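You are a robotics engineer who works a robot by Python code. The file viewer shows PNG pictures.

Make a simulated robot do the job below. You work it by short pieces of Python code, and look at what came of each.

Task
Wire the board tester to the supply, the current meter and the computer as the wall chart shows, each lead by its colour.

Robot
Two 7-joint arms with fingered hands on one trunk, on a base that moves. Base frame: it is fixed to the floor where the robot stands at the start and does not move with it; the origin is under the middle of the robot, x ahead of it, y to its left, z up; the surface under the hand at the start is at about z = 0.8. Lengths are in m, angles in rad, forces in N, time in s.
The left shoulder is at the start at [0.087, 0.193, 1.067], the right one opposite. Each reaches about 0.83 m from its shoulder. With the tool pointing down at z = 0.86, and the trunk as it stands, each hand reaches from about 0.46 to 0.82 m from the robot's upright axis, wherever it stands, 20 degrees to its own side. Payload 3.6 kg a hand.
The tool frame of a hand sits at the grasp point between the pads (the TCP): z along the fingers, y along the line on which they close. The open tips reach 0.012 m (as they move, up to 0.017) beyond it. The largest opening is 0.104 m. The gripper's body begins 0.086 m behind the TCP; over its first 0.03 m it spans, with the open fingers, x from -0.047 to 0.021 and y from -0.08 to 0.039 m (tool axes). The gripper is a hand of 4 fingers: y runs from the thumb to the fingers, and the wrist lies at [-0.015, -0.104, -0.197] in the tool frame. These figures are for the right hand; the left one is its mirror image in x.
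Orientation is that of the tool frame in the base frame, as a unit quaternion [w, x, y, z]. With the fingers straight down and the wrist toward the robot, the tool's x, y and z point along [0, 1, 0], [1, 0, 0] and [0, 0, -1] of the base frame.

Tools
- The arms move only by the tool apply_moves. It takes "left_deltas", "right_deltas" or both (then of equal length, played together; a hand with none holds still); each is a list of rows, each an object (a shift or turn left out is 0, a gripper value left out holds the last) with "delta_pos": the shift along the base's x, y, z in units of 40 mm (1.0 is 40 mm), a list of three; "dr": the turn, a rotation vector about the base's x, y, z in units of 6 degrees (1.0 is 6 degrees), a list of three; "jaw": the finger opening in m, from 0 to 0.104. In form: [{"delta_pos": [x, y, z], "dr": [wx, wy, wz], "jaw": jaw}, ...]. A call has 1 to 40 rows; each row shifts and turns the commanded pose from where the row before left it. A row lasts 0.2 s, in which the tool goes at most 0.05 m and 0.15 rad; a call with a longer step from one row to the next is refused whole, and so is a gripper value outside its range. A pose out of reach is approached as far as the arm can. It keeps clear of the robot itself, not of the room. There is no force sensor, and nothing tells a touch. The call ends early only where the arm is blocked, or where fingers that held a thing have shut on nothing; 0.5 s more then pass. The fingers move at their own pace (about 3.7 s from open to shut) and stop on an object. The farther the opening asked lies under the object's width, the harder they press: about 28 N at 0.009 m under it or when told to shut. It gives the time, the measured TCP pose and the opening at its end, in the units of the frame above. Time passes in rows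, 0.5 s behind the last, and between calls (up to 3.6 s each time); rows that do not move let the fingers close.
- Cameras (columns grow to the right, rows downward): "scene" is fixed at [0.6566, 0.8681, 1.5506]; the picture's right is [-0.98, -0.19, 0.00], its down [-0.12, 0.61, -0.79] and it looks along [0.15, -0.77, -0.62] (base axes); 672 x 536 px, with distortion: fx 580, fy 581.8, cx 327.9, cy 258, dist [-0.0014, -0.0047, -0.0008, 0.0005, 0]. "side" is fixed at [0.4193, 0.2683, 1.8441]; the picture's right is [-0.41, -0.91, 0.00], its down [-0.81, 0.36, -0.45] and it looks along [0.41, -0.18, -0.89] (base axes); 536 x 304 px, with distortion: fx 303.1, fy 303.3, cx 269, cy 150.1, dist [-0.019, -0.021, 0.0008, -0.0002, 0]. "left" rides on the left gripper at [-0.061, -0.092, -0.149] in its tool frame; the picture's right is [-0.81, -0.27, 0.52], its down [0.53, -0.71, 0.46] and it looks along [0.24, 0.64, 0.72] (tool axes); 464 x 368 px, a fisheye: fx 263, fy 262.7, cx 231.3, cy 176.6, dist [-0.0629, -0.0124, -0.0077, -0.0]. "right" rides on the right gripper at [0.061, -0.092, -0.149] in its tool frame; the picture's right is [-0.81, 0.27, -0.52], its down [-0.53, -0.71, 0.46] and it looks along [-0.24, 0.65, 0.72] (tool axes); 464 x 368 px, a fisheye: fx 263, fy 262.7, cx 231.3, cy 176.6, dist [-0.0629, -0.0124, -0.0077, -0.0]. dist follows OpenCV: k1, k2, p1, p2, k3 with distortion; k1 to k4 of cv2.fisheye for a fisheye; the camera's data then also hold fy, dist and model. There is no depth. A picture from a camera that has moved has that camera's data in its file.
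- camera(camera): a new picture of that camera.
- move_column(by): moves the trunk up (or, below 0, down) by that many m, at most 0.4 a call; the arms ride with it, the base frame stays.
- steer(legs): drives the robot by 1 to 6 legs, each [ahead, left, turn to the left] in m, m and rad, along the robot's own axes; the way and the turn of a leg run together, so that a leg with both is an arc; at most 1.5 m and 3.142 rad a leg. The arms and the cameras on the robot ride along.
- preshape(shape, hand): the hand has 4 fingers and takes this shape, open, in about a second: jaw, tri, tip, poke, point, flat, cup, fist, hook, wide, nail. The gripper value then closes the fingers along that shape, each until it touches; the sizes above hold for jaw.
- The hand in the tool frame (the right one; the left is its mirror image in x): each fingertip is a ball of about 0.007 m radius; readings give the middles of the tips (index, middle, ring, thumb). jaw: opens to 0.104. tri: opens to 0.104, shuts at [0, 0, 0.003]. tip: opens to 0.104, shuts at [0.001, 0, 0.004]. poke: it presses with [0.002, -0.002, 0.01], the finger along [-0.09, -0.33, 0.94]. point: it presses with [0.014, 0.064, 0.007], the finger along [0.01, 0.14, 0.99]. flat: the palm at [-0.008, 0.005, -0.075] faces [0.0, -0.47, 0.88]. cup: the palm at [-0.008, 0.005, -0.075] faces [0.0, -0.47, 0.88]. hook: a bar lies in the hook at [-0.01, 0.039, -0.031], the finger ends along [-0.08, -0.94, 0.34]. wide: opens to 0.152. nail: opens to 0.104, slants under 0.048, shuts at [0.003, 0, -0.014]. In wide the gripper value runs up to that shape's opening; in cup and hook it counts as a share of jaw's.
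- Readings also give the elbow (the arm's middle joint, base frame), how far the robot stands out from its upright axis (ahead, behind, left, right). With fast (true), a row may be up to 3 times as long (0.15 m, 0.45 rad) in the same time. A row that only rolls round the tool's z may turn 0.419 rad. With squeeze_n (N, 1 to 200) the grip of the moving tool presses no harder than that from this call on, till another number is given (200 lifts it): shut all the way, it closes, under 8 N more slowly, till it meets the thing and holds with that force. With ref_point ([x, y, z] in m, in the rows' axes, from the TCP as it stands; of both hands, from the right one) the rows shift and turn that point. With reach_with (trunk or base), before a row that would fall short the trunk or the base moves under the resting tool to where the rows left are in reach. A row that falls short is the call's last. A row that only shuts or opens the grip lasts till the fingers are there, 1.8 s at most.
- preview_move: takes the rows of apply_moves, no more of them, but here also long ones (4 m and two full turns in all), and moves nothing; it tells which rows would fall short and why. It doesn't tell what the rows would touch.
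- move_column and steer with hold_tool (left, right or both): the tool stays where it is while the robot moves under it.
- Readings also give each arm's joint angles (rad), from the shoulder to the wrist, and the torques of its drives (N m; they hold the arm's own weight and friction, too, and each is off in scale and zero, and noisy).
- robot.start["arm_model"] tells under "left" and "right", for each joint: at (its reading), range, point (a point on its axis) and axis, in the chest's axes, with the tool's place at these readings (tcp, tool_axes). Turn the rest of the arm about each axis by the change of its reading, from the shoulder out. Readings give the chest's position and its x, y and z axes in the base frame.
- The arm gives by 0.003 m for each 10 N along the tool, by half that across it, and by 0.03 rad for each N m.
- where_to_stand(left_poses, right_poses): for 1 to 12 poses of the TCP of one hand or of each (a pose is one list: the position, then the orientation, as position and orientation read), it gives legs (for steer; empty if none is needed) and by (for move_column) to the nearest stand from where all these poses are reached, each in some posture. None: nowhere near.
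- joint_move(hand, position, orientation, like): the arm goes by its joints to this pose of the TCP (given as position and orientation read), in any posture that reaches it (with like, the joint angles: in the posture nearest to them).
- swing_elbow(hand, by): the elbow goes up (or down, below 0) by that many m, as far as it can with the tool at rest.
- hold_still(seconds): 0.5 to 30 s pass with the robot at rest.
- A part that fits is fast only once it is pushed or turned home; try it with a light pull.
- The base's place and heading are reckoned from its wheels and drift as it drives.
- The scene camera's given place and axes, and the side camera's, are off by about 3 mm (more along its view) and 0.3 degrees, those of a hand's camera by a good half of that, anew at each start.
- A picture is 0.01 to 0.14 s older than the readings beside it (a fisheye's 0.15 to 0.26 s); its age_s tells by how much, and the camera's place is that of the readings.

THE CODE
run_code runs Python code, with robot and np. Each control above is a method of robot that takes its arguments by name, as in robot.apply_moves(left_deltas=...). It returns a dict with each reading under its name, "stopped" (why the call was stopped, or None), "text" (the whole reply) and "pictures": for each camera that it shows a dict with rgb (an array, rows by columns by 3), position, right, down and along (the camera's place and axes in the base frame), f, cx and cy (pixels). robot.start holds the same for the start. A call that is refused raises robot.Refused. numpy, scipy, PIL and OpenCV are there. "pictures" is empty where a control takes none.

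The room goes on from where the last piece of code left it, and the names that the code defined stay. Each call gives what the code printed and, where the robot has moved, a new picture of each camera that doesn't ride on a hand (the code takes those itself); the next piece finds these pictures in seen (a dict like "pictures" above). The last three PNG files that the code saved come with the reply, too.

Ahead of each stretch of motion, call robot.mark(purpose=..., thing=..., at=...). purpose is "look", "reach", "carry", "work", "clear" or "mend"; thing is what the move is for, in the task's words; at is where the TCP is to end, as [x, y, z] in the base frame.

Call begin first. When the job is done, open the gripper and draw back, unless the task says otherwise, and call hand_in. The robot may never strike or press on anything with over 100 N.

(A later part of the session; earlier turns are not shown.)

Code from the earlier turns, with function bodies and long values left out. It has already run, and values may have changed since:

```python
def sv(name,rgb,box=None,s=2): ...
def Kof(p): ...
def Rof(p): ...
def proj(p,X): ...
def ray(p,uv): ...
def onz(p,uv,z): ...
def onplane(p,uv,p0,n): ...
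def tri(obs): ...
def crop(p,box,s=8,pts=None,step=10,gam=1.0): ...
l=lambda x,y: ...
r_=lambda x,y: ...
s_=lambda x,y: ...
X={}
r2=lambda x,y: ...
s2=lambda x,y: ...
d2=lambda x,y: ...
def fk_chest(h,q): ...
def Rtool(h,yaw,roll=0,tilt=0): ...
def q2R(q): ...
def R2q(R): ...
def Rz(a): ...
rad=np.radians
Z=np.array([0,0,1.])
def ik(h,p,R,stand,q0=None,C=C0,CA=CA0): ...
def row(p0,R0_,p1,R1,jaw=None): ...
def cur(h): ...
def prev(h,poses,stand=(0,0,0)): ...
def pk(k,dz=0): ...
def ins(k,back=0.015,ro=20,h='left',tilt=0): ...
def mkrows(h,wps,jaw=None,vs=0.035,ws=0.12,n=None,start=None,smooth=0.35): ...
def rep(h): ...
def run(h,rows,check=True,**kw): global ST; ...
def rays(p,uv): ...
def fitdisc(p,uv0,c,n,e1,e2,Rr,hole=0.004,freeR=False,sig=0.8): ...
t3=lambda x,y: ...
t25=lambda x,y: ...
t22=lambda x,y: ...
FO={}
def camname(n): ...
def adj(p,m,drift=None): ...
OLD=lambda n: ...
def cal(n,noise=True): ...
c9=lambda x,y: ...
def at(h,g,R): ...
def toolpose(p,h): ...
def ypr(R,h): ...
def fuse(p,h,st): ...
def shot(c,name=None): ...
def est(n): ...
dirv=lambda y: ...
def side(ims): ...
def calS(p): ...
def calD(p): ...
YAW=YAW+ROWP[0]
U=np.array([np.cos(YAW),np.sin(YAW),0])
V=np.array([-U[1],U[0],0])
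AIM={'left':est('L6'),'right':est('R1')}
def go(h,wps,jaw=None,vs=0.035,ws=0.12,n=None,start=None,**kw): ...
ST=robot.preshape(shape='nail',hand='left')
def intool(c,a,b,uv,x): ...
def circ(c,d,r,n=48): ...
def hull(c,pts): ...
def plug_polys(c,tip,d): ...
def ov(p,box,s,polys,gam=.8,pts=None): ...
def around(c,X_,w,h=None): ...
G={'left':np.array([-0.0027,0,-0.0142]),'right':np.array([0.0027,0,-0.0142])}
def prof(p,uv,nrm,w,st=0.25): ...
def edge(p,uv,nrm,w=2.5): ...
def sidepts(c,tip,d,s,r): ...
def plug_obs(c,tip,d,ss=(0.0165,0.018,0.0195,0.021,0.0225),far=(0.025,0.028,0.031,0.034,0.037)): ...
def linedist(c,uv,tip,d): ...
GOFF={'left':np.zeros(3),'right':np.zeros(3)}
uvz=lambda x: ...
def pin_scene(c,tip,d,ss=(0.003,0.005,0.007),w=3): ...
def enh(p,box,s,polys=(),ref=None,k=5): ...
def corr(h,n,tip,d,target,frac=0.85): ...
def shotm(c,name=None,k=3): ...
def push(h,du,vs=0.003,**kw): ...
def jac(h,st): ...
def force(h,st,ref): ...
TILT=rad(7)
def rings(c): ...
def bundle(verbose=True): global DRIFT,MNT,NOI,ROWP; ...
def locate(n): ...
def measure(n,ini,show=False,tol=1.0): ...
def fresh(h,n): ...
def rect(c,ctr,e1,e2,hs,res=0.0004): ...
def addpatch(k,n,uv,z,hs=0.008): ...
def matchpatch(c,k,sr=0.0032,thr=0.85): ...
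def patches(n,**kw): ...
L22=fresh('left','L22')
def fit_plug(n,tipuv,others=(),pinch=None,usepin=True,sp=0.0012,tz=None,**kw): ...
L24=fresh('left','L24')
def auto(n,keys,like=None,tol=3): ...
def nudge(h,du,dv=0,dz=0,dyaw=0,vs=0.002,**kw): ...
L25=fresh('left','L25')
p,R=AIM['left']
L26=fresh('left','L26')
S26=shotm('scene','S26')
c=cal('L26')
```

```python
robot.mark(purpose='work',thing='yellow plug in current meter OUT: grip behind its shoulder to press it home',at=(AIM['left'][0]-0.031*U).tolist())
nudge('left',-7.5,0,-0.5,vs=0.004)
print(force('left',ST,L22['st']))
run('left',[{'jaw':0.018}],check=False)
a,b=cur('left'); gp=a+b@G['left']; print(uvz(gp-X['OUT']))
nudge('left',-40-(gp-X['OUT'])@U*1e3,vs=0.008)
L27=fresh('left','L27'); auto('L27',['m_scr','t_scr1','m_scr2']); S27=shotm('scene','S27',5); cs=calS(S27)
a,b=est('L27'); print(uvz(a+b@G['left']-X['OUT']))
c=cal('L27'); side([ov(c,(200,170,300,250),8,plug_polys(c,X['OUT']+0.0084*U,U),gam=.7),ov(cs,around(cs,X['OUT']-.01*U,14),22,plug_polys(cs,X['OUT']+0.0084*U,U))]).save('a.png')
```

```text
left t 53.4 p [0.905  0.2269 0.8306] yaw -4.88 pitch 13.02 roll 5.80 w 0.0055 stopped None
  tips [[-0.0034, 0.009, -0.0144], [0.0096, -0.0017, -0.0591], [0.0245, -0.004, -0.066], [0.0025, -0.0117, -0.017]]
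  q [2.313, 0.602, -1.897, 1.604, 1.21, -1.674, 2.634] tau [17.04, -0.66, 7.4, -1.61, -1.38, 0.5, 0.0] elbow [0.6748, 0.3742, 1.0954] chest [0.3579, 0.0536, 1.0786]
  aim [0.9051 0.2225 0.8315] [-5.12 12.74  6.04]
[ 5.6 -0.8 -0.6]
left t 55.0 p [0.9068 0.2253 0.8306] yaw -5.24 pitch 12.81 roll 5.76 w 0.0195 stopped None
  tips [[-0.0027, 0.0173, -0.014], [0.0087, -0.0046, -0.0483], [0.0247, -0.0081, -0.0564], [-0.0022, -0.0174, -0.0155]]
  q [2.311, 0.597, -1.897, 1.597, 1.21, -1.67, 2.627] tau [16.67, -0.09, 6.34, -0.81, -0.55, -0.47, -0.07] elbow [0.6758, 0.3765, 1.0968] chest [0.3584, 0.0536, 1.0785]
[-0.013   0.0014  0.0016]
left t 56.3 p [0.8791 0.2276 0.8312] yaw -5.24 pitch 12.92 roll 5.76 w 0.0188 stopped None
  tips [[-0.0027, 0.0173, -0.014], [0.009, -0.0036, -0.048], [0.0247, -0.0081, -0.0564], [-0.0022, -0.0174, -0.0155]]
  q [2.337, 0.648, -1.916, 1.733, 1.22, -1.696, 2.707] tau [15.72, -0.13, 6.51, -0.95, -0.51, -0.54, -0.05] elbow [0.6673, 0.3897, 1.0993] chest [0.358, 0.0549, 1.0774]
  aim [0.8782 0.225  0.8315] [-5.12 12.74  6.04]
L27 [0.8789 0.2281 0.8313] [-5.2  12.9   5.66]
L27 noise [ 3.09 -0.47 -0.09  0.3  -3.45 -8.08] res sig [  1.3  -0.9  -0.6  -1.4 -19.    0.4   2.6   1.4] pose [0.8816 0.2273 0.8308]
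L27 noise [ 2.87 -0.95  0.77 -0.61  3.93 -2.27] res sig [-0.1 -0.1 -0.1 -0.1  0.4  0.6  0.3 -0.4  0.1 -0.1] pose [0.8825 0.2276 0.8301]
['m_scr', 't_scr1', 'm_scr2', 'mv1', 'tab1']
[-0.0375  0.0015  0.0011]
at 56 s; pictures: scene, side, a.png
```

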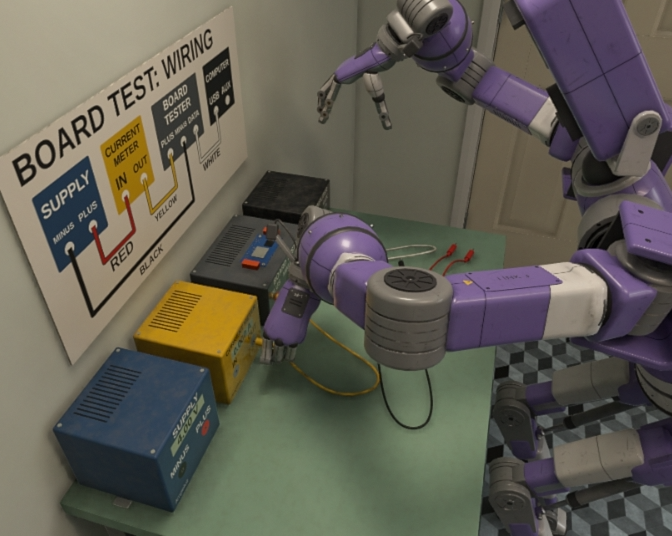

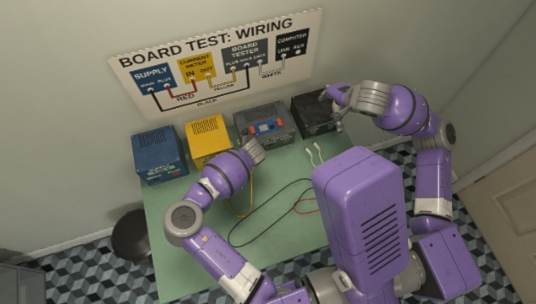

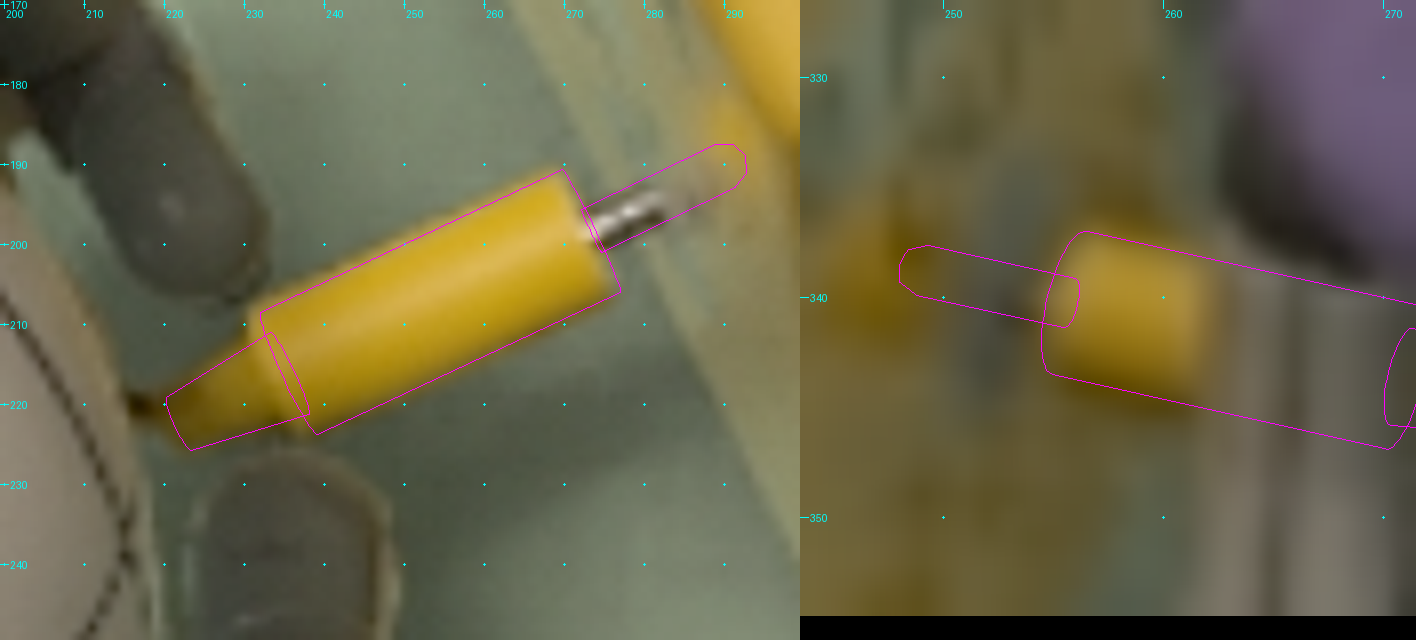

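```python
nudge('left',-2.5,0,0,vs=0.004)
run('left',[{'jaw':0.0}],check=False,squeeze_n=14)
L28=fresh('left','L28'); auto('L28',['m_scr','t_scr1','m_scr2'])
a,b=est('L28'); print(uvz(a+b@G['left']-X['OUT']),force('left',ST,L27['st']))
c=cal('L28'); ov(c,(200,170,300,250),10,plug_polys(c,X['OUT']+0.0081*U,U),gam=.7).save('a.png')
```

```text
left t 56.8 p [0.8777 0.2284 0.8309] yaw -5.24 pitch 12.81 roll 5.76 w 0.0188 stopped None
  tips [[-0.0027, 0.0173, -0.014], [0.009, -0.0036, -0.048], [0.0247, -0.0081, -0.0564], [-0.0022, -0.0174, -0.0155]]
  q [2.337, 0.653, -1.915, 1.742, 1.22, -1.698, 2.71] tau [16.02, -0.08, 6.57, -0.65, -0.49, -0.55, -0.05] elbow [0.6651, 0.392, 1.1035] chest [0.3579, 0.055, 1.0774]
  aim [0.8757 0.2252 0.8315] [-5.12 12.74  6.04]
left t 58.5 p [0.8773 0.2288 0.8308] yaw -5.13 pitch 12.81 roll 5.78 w 0.0011 stopped None
  tips [[-0.0056, 0.004, -0.0139], [0.0091, -0.004, -0.0522], [0.0249, -0.0063, -0.0611], [-0.0025, -0.0104, -0.0156]]
  q [2.337, 0.653, -1.915, 1.744, 1.22, -1.7, 2.71] tau [16.19, -0.34, 7.18, -0.97, -0.8, -0.14, -0.02] elbow [0.6651, 0.392, 1.1035] chest [0.3579, 0.0551, 1.0774]
L28 [0.8784 0.2295 0.8308] [-5.2  12.78  5.61]
L28 noise [-0.72  1.5  -0.08 -2.36  2.22 -5.01] res sig [-0.  -0.2 -0.5 -0.3 -0.5  0.8  0.8 -0.2  0.5  0.1] pose [0.8773 0.2281 0.8301]
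L28 noise [-0.72  1.46  0.02 -2.22  2.72 -4.42] res sig [-0.2 -0.1 -0.5 -0.1 -0.2  0.8  0.7 -0.4  0.4  0. ] pose [0.8774 0.2281 0.83  ]
['m_scr', 't_scr1', 'm_scr2', 'mv1', 'tab1']
[-0.0426  0.0016  0.001 ] [ 1.7 -1.1  0.3]
at 59 s; pictures: scene, side, a.png
```

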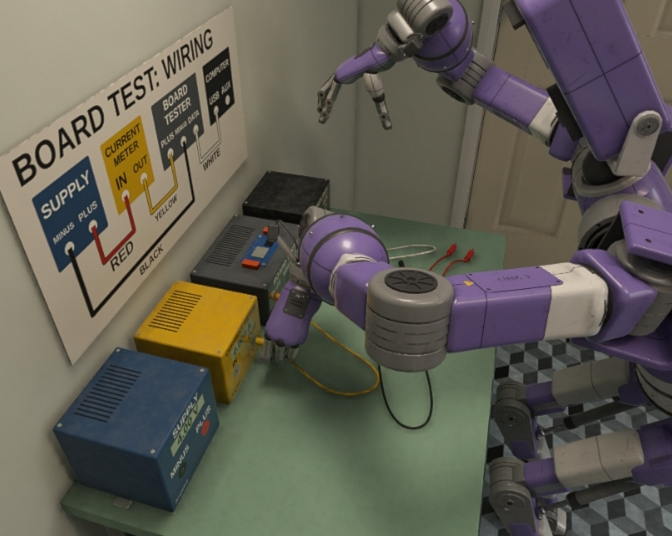

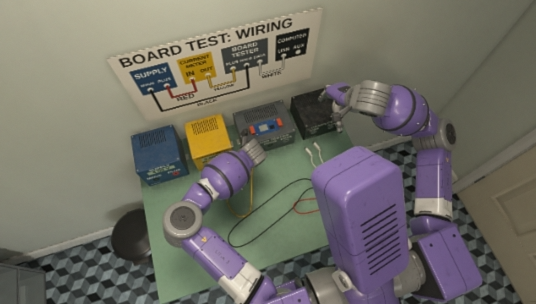

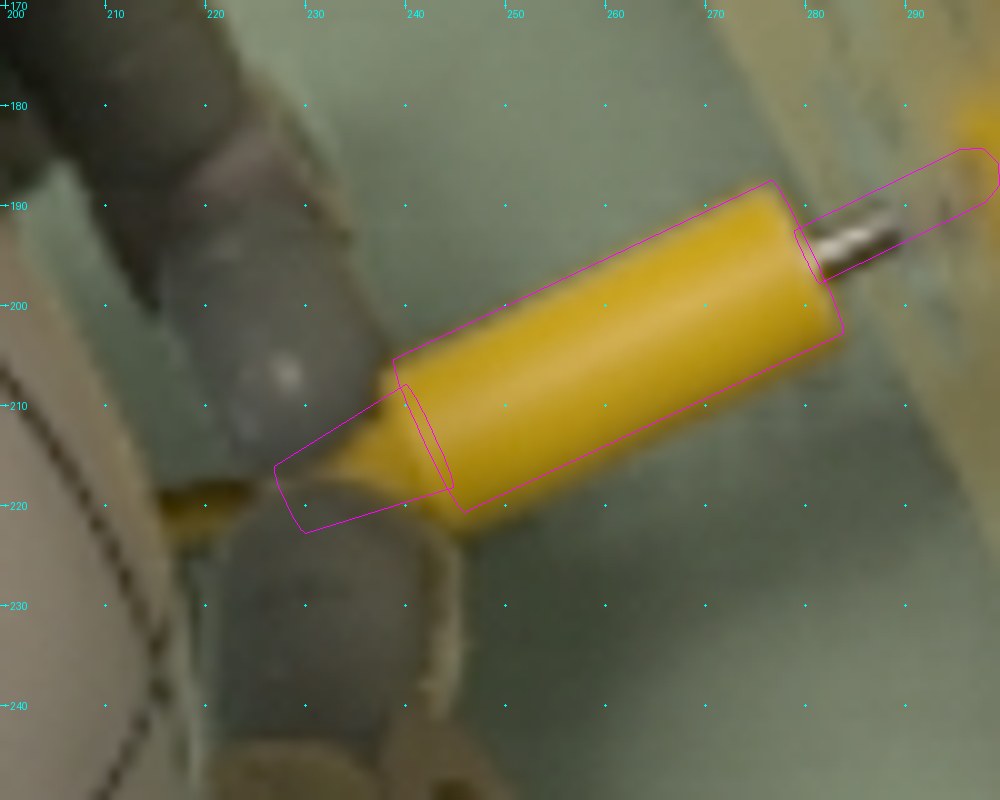

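```python
p,R=AIM['left']
go('left',[(p+0.002*U+0.0009*V,R),(p+0.014*U+0.0009*V-0.0007*Z,R)],vs=0.003,squeeze_n=25)
L29=fresh('left','L29'); auto('L29',['m_scr','t_scr1','m_scr2'])
a,b=est('L29'); print(uvz(a+b@G['left']-X['OUT']),force('left',ST,L27['st']))
c=cal('L29'); ov(c,(200,170,300,250),10,plug_polys(c,X['OUT']+0.0081*U,U),gam=.7).save('a.png')
```

```text
left t 59.9 p [0.8848 0.229  0.8302] yaw -5.15 pitch 12.69 roll 5.67 w 0.0002 stopped None
  tips [[-0.003, 0.0043, -0.0141], [0.0096, -0.0033, -0.059], [0.0253, -0.0042, -0.0662], [-0.0017, -0.0088, -0.016]]
  q [2.328, 0.637, -1.911, 1.696, 1.218, -1.691, 2.683] tau [19.0, -1.47, 8.88, -4.25, -3.38, 1.37, 0.31] elbow [0.6692, 0.3867, 1.0995] chest [0.3559, 0.0554, 1.0772]
  aim [0.8897 0.2248 0.8308] [-5.12 12.74  6.04]
L29 [0.8855 0.2292 0.8311] [-5.21 12.79  5.55]
L29 noise [-0.26  0.96  0.88 -3.47  2.06 -2.81] res sig [ 0.  -0.5 -0.4 -0.  -0.1  0.9  0.4 -0.3  0.3  0.1] pose [0.8849 0.2284 0.8297]
L29 noise [-0.25  0.94  0.89 -3.64  1.92 -2.82] res sig [ 0.1 -0.4 -0.4  0.  -0.   0.9  0.3 -0.3  0.2  0.1] pose [0.8849 0.2284 0.8297]
['m_scr', 't_scr1', 'm_scr2', 'mv1', 'tab1']
[-0.0351  0.0025  0.0007] [16.  -0.8 -0.7]
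at 60 s; pictures: scene, side, a.png
```

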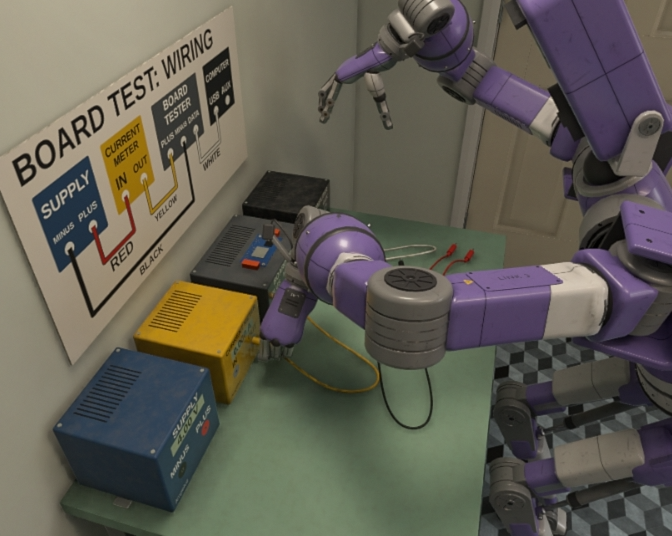

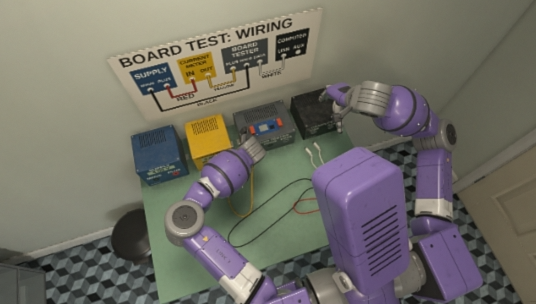

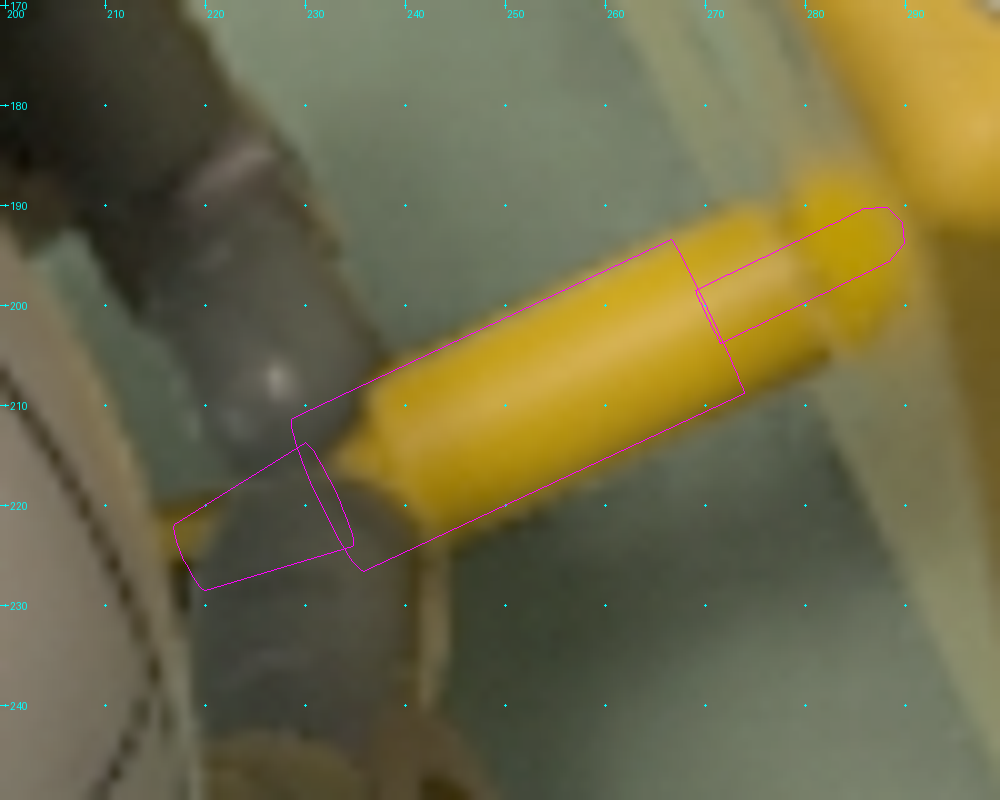

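```python
robot.mark(purpose='work',thing='light pull on yellow plug in current meter OUT',at=(AIM['left'][0]+0.003*U).tolist())
nudge('left',-6,-0.5,0.5,vs=0.006,jaw=0.017)
run('left',[{'jaw':0.017}],check=False)
nudge('left',14,vs=0.008)
run('left',[{'jaw':0.0}],check=False,squeeze_n=8); ref=dict(ST)
nudge('left',-5,vs=0.003)
L30=fresh('left','L30'); auto('L30',['m_scr','t_scr1','m_scr2']); S30=shotm('scene','S30')
a,b=est('L30'); print(uvz(a+b@G['left']-X['OUT']),force('left',ST,L27['st']),force('left',ST,ref))
c=cal('L30'); ov(c,(200,170,300,250),10,plug_polys(c,X['OUT']+0.014*U,U),gam=.7).save('a.png')
R30=shotm('right','R30'); crop(R30,(15,270,135,368),10).save('b.png')
```

```text
left t 60.8 p [0.8856 0.2298 0.8306] yaw -5.24 pitch 12.92 roll 5.76 w 0.0187 stopped None
  tips [[-0.0036, 0.0167, -0.0141], [0.0086, -0.004, -0.0486], [0.0255, -0.0069, -0.0568], [-0.0038, -0.0186, -0.0147]]
  q [2.328, 0.642, -1.908, 1.703, 1.213, -1.691, 2.684] tau [15.38, -0.99, 6.56, -1.1, -0.45, -0.56, -0.13] elbow [0.6663, 0.3881, 1.0995] chest [0.3574, 0.0547, 1.078]
  aim [0.8837 0.2249 0.8313] [-5.12 12.74  6.04]
left t 61.1 p [0.8852 0.2299 0.8304] yaw -5.24 pitch 12.92 roll 5.76 w 0.0181 stopped None
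  tips [[-0.0037, 0.0153, -0.0128], [0.0087, -0.0041, -0.0466], [0.0257, -0.0063, -0.0549], [-0.0033, -0.0175, -0.0158]]
  q [2.328, 0.642, -1.908, 1.703, 1.215, -1.691, 2.684] tau [15.72, -0.78, 6.31, -0.56, -0.5, -0.53, -0.08] elbow [0.6663, 0.3881, 1.0995] chest [0.3573, 0.0547, 1.078]
left t 62.0 p [0.8984 0.2259 0.8313] yaw -5.24 pitch 12.81 roll 5.76 w 0.0181 stopped None
  tips [[-0.0037, 0.0153, -0.0128], [0.0087, -0.0041, -0.0466], [0.0257, -0.0063, -0.0549], [-0.0031, -0.0159, -0.0149]]
  q [2.321, 0.616, -1.901, 1.642, 1.215, -1.682, 2.651] tau [16.34, -0.61, 6.82, -1.31, -0.55, -0.47, -0.14] elbow [0.6738, 0.3806, 1.1017] chest [0.3572, 0.0546, 1.078]
  aim [0.8976 0.2236 0.8313] [-5.12 12.74  6.04]
left t 63.3 p [0.8985 0.2262 0.8316] yaw -5.24 pitch 12.92 roll 5.76 w 0.0073 stopped None
  tips [[-0.0039, 0.0092, -0.0149], [0.0073, -0.0041, -0.0511], [0.0254, -0.0073, -0.0605], [-0.0028, -0.013, -0.0167]]
  q [2.321, 0.616, -1.901, 1.644, 1.213, -1.682, 2.651] tau [16.58, -0.13, 6.46, -1.06, -0.41, -0.55, -0.11] elbow [0.6703, 0.3786, 1.0973] chest [0.3572, 0.0547, 1.078]
left t 64.3 p [0.8968 0.2275 0.8314] yaw -5.23 pitch 13.04 roll 5.75 w 0.0061 stopped None
  tips [[-0.0039, 0.0092, -0.0149], [0.0083, -0.0026, -0.0577], [0.0246, -0.0059, -0.0649], [-0.0031, -0.0136, -0.0149]]
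  q [2.321, 0.62, -1.899, 1.655, 1.211, -1.686, 2.658] tau [14.39, -0.7, 5.89, 0.46, 0.68, -0.85, -0.29] elbow [0.6718, 0.3804, 1.0991] chest [0.3578, 0.0547, 1.078]
  aim [0.8927 0.2241 0.8313] [-5.12 12.74  6.04]
L30 [0.8979 0.2263 0.8315] [-5.3  12.91  5.65]
L30 noise [-0.64  0.38  0.76 -2.01  2.35 -3.91] res sig [-0.2  0.1 -0.2  0.   0.4  0.5 -0.  -0.5  0.2  0.1] pose [0.8975 0.2262 0.8306]
L30 noise [-0.63  0.37  0.76 -2.02  2.3  -3.89] res sig [-0.2  0.1 -0.2  0.   0.4  0.5 -0.  -0.6  0.2  0.1] pose [0.8975 0.2262 0.8306]
['m_scr', 't_scr1', 'm_scr2', 'mv1', 'tab1']
[-0.0225  0.0015  0.0017] [-5.5 -1.5 -0.5] [-5.  -1.5 -1.1]
at 64 s; pictures: scene, side, a.png, b.png
```

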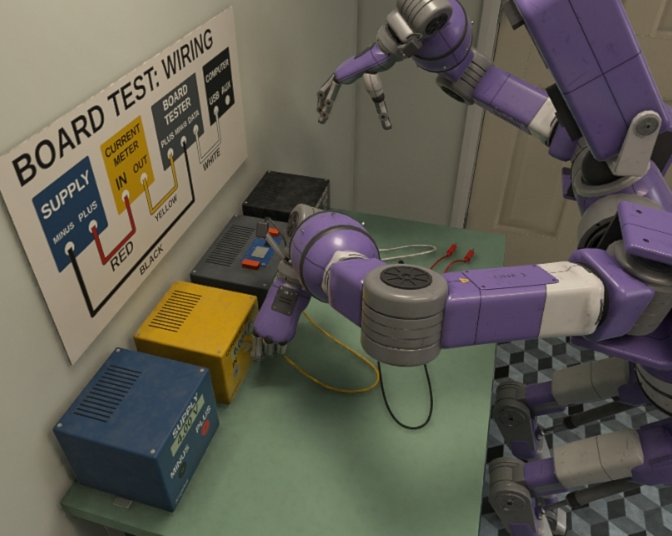

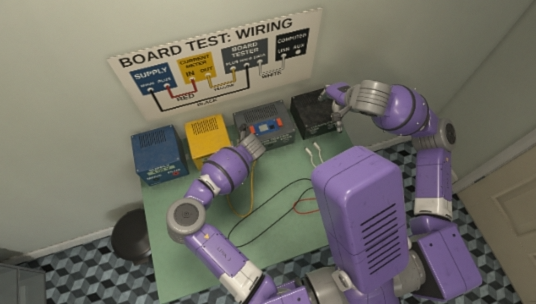

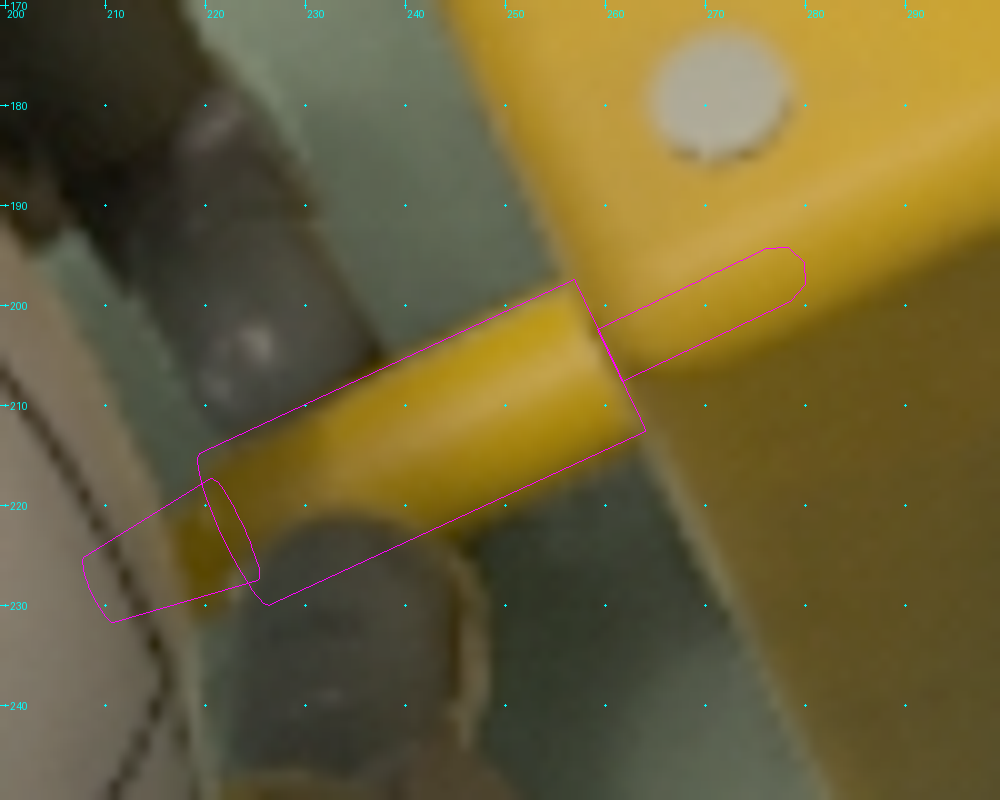

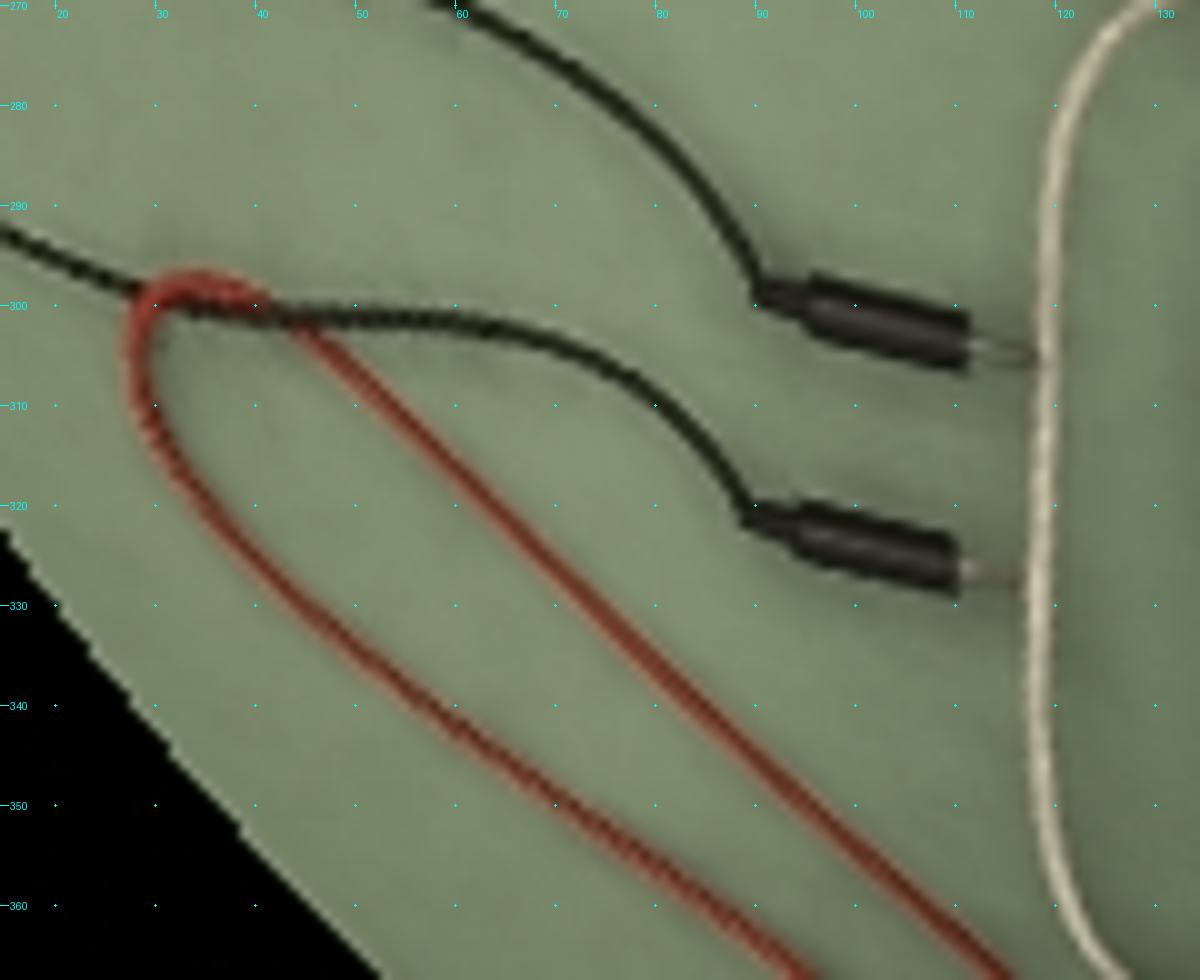

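```python
auto('R30',['DATA','USB','t_scr2','c_scr1'])
cr=cal('R30'); ZP=X['pY2'][2]; print(ZP)
def lying(c,front,relief):
    f=onz(c,np.array(front,float),ZP); r=onz(c,np.array(relief,float),ZP); d=(f-r)/np.linalg.norm(f-r); y=np.degrees(np.arctan2(d[1],d[0])); print('front',f,'len',np.linalg.norm(f-r).round(4),'yaw',y.round(1)); return (f+r)/2+0.0185*d+0.014*d,y
tK1,yK1=lying(cr,(111.3,303.8),(89.8,298.6)); tK2,yK2=lying(cr,(110.1,326.1),(88.6,320.9))
cs=cal('S0'); ov(cs,(365,245,420,285),20,plug_polys(cs,tK1,dirv(yK1))+plug_polys(cs,tK2,dirv(yK2))).save('a.png')
def both(wl,wr,jl=None,jr=None,vs=0.035,ws=0.12,**kw):
    a=mkrows('left',wl,jl,vs,ws,None,AIM['left']); b=mkrows('right',wr,jr,vs,ws,None,AIM['right']); n=max(len(a),len(b))
    a+=[{}]*(n-len(a)); b+=[{}]*(n-len(b)); a=[r or {'delta_pos':[0,0,0]} for r in a]; b=[r or {'delta_pos':[0,0,0]} for r in b]
    run(('left','right'),(a,b),**kw); AIM['left']=(np.array(wl[-1][0],float),wl[-1][1]); AIM['right']=(np.array(wr[-1][0],float),wr[-1][1])
RK2=Rtool('left',rad(yK2+1),0,TILT); gK2=tK2-0.033*dirv(yK2)
RI=Rtool('left',YAW-rad(1.5),rad(5),rad(10))
print(prev('left',[at('left',X['OUT']-0.05*U+.04*Z,RI),at('left',gK2+0.03*Z,RK2),at('left',gK2,RK2),at('left',gK2+0.05*Z,RK2),at('left',[0.76,0.12,0.87],RI),at('left',X['SM']-0.1*U+.02*Z,RI),at('left',X['SM']-0.01*U,RI)]))
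```

```text
R30 noise [-0.59 -0.45  0.68  0.06  0.39  0.76] res sig [-0.3  0.3  0.1 -0.1 -0.3 -0.1  0.1 -0.5 -0.2  0.5  1.1 -0.2  0.2  0.9 -0.5 -0.8] pose [ 0.8054 -0.1006  1.0985]
R30 noise [-0.59 -0.45  0.67  0.06  0.39  0.78] res sig [-0.3  0.3  0.1 -0.1 -0.3 -0.1  0.1 -0.5 -0.2  0.5  1.1 -0.1  0.2  1.  -0.5 -0.8] pose [ 0.8054 -0.1006  1.0985]
['DATA', 'USB', 't_scr2', 'c_scr1', 'tv1', 'tv2', 'chip1', 'chip2']
0.8049334836759048
front [ 0.7382 -0.0703  0.8049] len 0.0378 yaw -76.2
front [ 0.6985 -0.0796  0.8049] len 0.0376 yaw -76.7
left hand would fall short: row 5 (row 5: joint 1, 7 at its end (1 is at the shoulder); short by 0.01 m and 0.07 rad; another posture of the arm reaches the last pose; with reach_with the robot looks for a place from which the rows are in reach)
left fingertips at the last pose, as now bent (base frame): [[0.932, 0.483, 0.842], [0.911, 0.477, 0.884], [0.893, 0.477, 0.888], [0.928, 0.461, 0.844]]
at 64 s; pictures: scene, side, a.png
```

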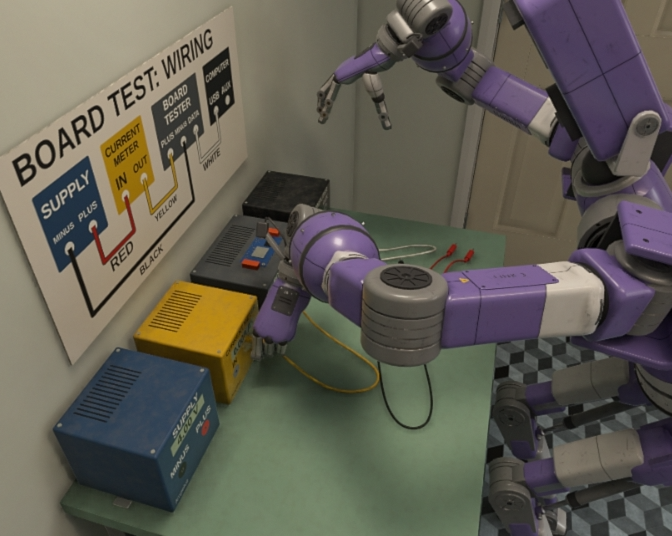

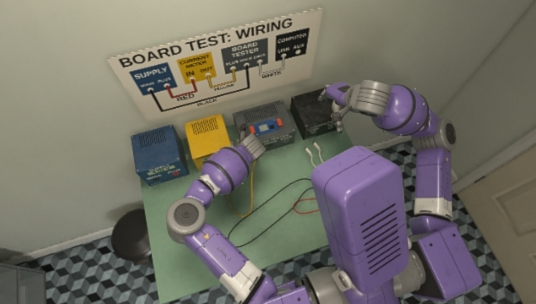

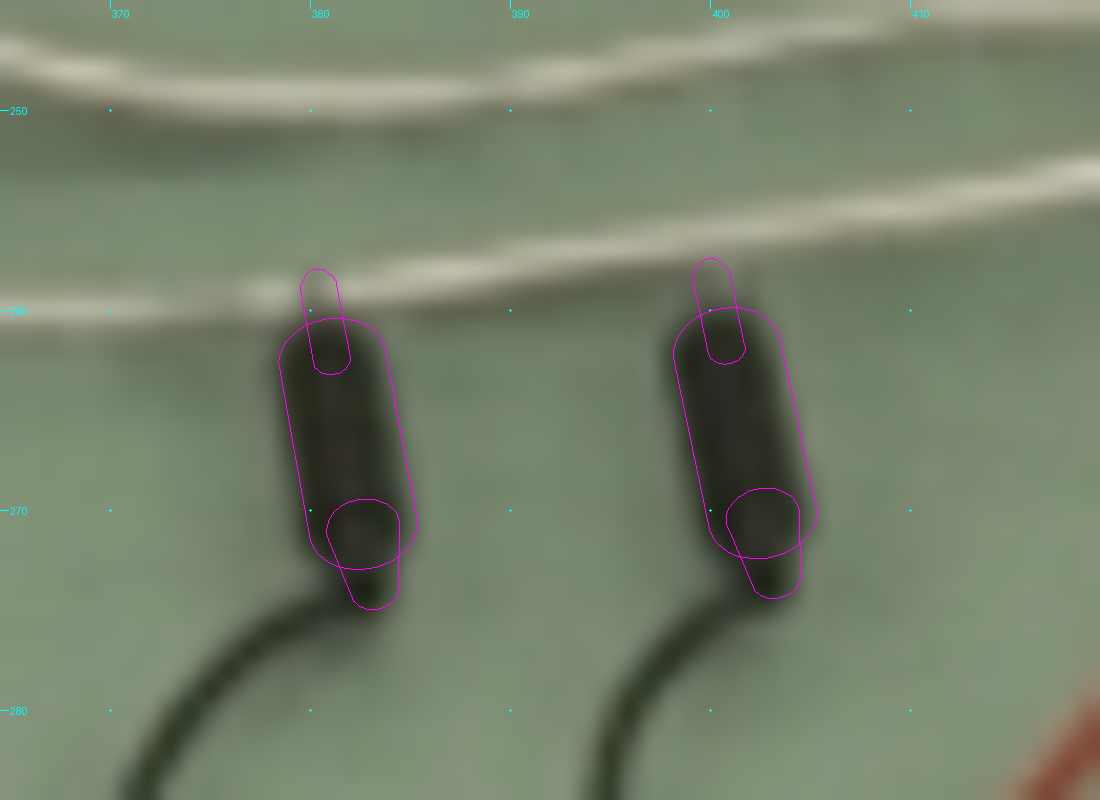

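```python
robot.mark(purpose='clear',thing='yellow plug in current meter OUT',at=AIM['left'][0].tolist())
run('left',[{'jaw':0.0185}],check=False)
AIM['left']=cur('left'); AIM['right']=cur('right'); p,R=AIM['left']
gK2[2]=ZP-0.002; gK2=gK2-0.002*RK2[:,1]
robot.mark(purpose='reach',thing='black lead, first plug',at=at('left',gK2,RK2)[0].tolist())
both([(p-0.012*U+0.035*Z,R),at('left',gK2+0.07*Z+[0.02,0.05,0],Rtool('left',rad(-70),0,TILT)),at('left',gK2+0.026*Z,RK2)],[([0.77,-0.30,1.07],AIM['right'][1])],vs=0.03)
L31=fresh('left','L31'); sv('a.png',L31['rgb'],None,2.5)
c=cal('L31'); ov(c,(200,160,300,260),10,plug_polys(c,tK1,dirv(yK1))+plug_polys(c,tK2,dirv(yK2)),gam=.6).save('b.png')
```

```text
left t 65.8 p [0.8947 0.226  0.8301] yaw -5.24 pitch 12.92 roll 5.76 w 0.0189 stopped None
  tips [[-0.0028, 0.0172, -0.0135], [0.0081, -0.0045, -0.0475], [0.0253, -0.0069, -0.0558], [-0.0033, -0.0179, -0.015]]
  q [2.32, 0.621, -1.899, 1.66, 1.213, -1.688, 2.662] tau [16.35, -0.35, 6.25, -0.93, -0.52, -0.45, -0.07] elbow [0.6693, 0.3832, 1.0972] chest [0.3572, 0.0547, 1.078]
left t 69.3 p [ 0.6897 -0.0603  0.8165] yaw -75.50 pitch 6.68 roll 0.20 w 0.0189 stopped None
  tips [[-0.0028, 0.0172, -0.0135], [0.0081, -0.0045, -0.0475], [0.0249, -0.0069, -0.055], [-0.0033, -0.0179, -0.015]]
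  q [2.334, 0.014, -1.881, 2.082, 1.061, -1.648, 2.491] tau [12.5, 1.74, 6.1, -0.51, -0.64, -0.46, -0.09] elbow [0.695, 0.1993, 1.1067] chest [0.3572, 0.0547, 1.0781]
right t 69.3 p [ 0.7682 -0.2996  1.0704] yaw 85.38 pitch 0.01 roll -0.16 w 0.1038 stopped None
  tips [[0.0063, 0.058, 0.0038], [-0.0114, 0.0594, 0.0037], [-0.0276, 0.0585, 0.0002], [-0.0003, -0.0592, 0.0024]]
  q [2.278, 1.21, -1.009, 1.881, -1.731, 1.674, -2.531] tau [10.34, -1.35, 5.81, -0.52, -0.32, -0.69, 0.02] elbow [0.4664, -0.4316, 1.0959] chest [0.3572, 0.0547, 1.0781]
L31 [ 0.6894 -0.0597  0.8154] [-75.36   6.76   0.07]
at 69 s; pictures: scene, side, a.png, b.png
```

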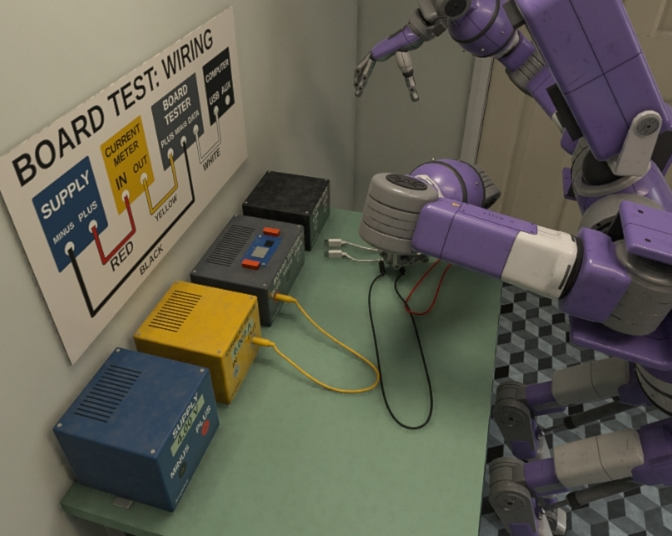

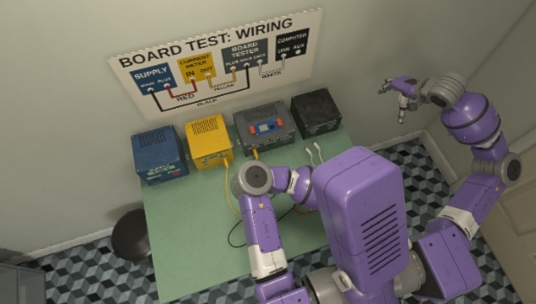

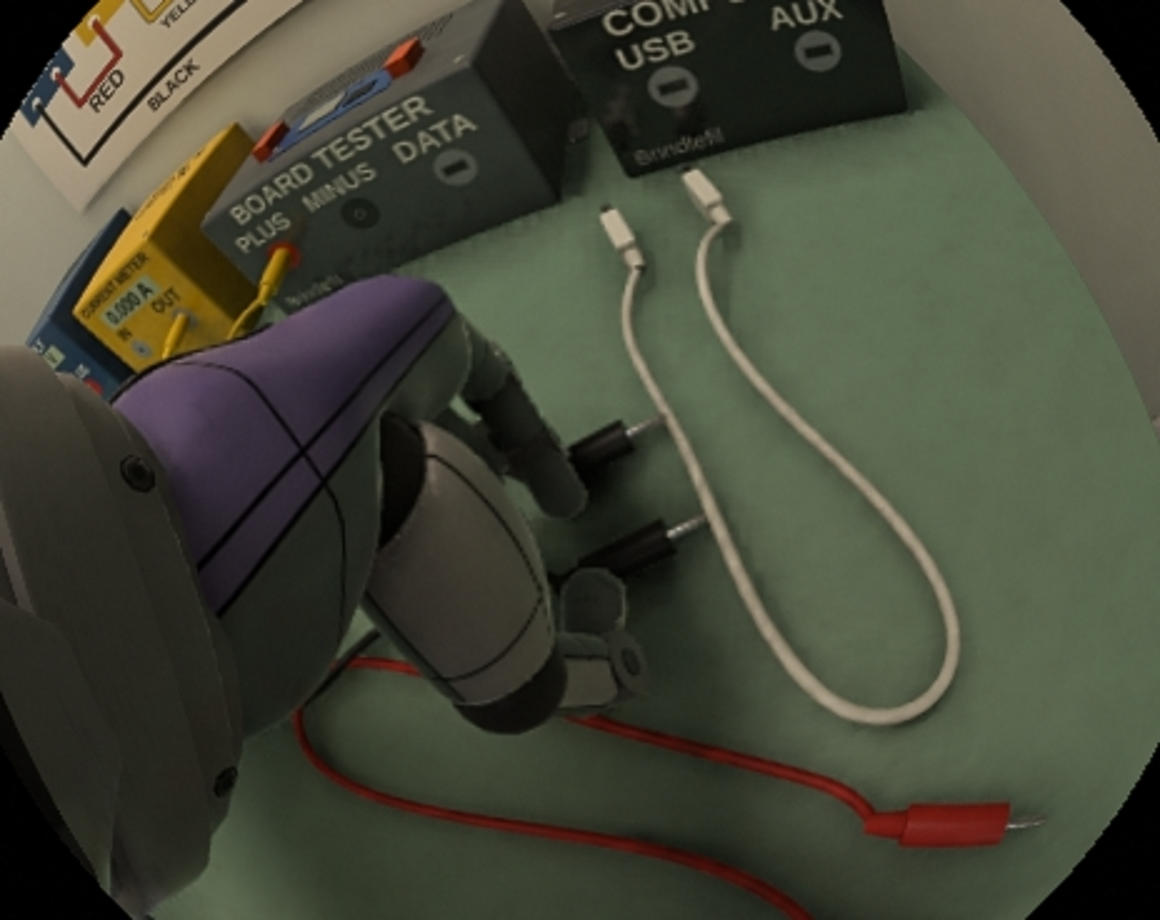

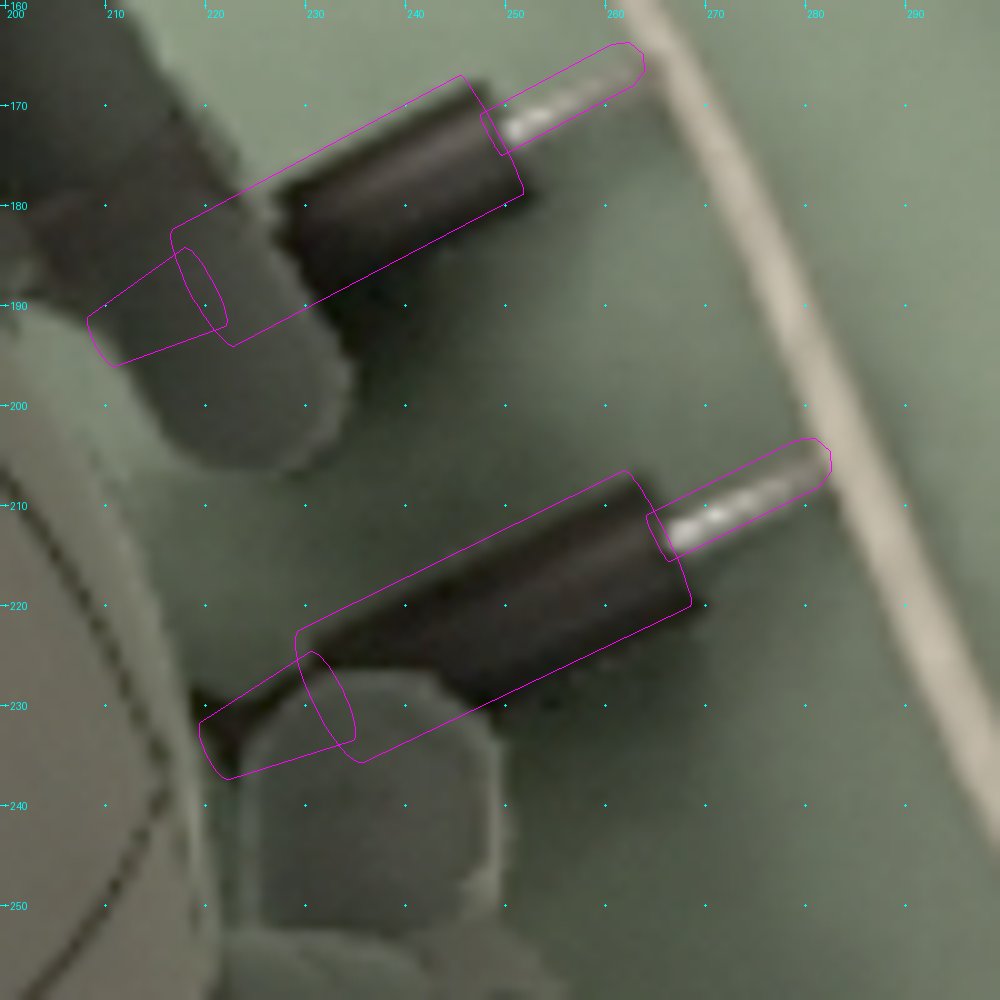

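```python
auto('L31',['TM','DATA','USB','AUX'])
c=cal('L31'); f=onz(c,np.array([266.3,213.6]),ZP); print(f+0.014*dirv(yK2)-tK2)
AIM['left']=est('L31')
g=f-0.0205*dirv(yK2)-0.0018*RK2[:,1]; g[2]=ZP-0.0018
go('left',[at('left',g,RK2)],vs=0.009)
run('left',[{'jaw':0.0}],check=False,squeeze_n=5)
L32=fresh('left','L32')
assert 0.008<ST['left_grip_width']<0.013 and ST['left_position'][2]<0.7935
robot.mark(purpose='carry',thing='black lead, first plug to supply MINUS',at=at('left',X['SM']-0.04*U,RI)[0].tolist())
go('left',[at('left',g+0.016*Z,RK2)],n=2,squeeze_n=15)
assert ST['left_grip_width']>0.0045
go('left',[at('left',g+0.05*Z+[0.01,0.03,0],Rtool('left',rad(-68),0,TILT)),at('left',[0.815,0.22,0.865],RI)],vs=0.028,ws=0.12)
L33=fresh('left','L33'); S33=shotm('scene','S33',5); cs=calS(S33)
sv('a.png',L33['rgb'],None,2.5)
side([crop(L33,(210,170,300,240),9,gam=.6),crop(S33,around(cs,np.array([0.815,0.22,0.865])+0.034*U,14),22,gam=.7)]).save('b.png')
```

```text
L31 noise [-0.65 -0.2   0.01  0.52 -0.34 -1.34] res sig [ 0.  -0.1  0.3  0.1 -1.  -0.   0.5 -0. ] pose [ 0.6897 -0.0592  0.8159]
L31 noise [-1.06 -0.52  0.17  0.14  0.14  1.02] res sig [-0.4  0.9 -0.   0.8 -1.2 -0.1  0.3 -0.4  1.4 -1.6] pose [ 0.69   -0.0588  0.816 ]
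['TM', 'DATA', 'USB', 'AUX', 'chip2']
[0.0005 0.0003 0.    ]
left t 70.8 p [ 0.6937 -0.0573  0.7915] yaw -75.81 pitch 7.39 roll 0.35 w 0.0196 stopped None
  tips [[-0.0025, 0.0158, -0.0146], [0.0081, -0.0045, -0.0475], [0.0249, -0.0069, -0.055], [-0.0022, -0.0173, -0.0159]]
  q [2.285, 0.016, -1.932, 2.068, 0.986, -1.618, 2.501] tau [10.82, 1.31, 3.98, -0.47, -0.3, 0.02, -0.06] elbow [0.7005, 0.1978, 1.0929] chest [0.3582, 0.055, 1.0789]
  aim [ 0.6922 -0.0586  0.7887] [-75.67   7.    -0.  ]
left t 72.3 p [ 0.6934 -0.0591  0.7918] yaw -75.98 pitch 7.51 roll 0.11 w 0.0099 stopped None
  tips [[-0.0039, 0.0104, -0.0151], [0.0078, -0.0035, -0.0521], [0.0249, -0.0074, -0.0595], [-0.0029, -0.0128, -0.0159]]
  q [2.283, 0.016, -1.932, 2.068, 0.983, -1.62, 2.503] tau [10.85, 0.44, 4.17, 0.38, 0.19, -0.02, -0.12] elbow [0.7004, 0.1983, 1.0908] chest [0.3586, 0.0547, 1.0788]
L32 [ 0.6931 -0.0571  0.7919] [-75.8    7.43   0.19]
left t 73.2 p [ 0.6918 -0.0591  0.8046] yaw -75.91 pitch 7.16 roll 0.23 w 0.0054 stopped None
  tips [[-0.0035, 0.0091, -0.0133], [0.0084, -0.0033, -0.0583], [0.0246, -0.0051, -0.0649], [-0.0021, -0.0116, -0.0149]]
  q [2.316, 0.016, -1.915, 2.077, 1.023, -1.621, 2.499] tau [13.55, 1.03, 6.15, -0.27, -0.55, -0.57, -0.08] elbow [0.6985, 0.1961, 1.1014] chest [0.3582, 0.0546, 1.0788]
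  aim [ 0.6922 -0.0586  0.8047] [-75.67   7.    -0.  ]
left t 76.2 p [0.8141 0.2194 0.8508] yaw -6.11 pitch 9.94 roll 5.23 w 0.0055 stopped None
  tips [[-0.0046, 0.0091, -0.0131], [0.0078, -0.0025, -0.0586], [0.0245, -0.0034, -0.0657], [-0.0021, -0.0116, -0.0149]]
  q [2.382, 0.702, -1.888, 1.972, 1.311, -1.815, 2.829] tau [14.22, -0.92, 6.56, -0.36, -0.54, -0.51, -0.04] elbow [0.6563, 0.4075, 1.1123] chest [0.3582, 0.0547, 1.0788]
  aim [0.8147 0.2188 0.8506] [-5.91  9.96  5.08]
L33 [0.8153 0.2209 0.8511] [-6.23 10.09  5.03]
at 77 s; pictures: scene, side, a.png, b.png
```

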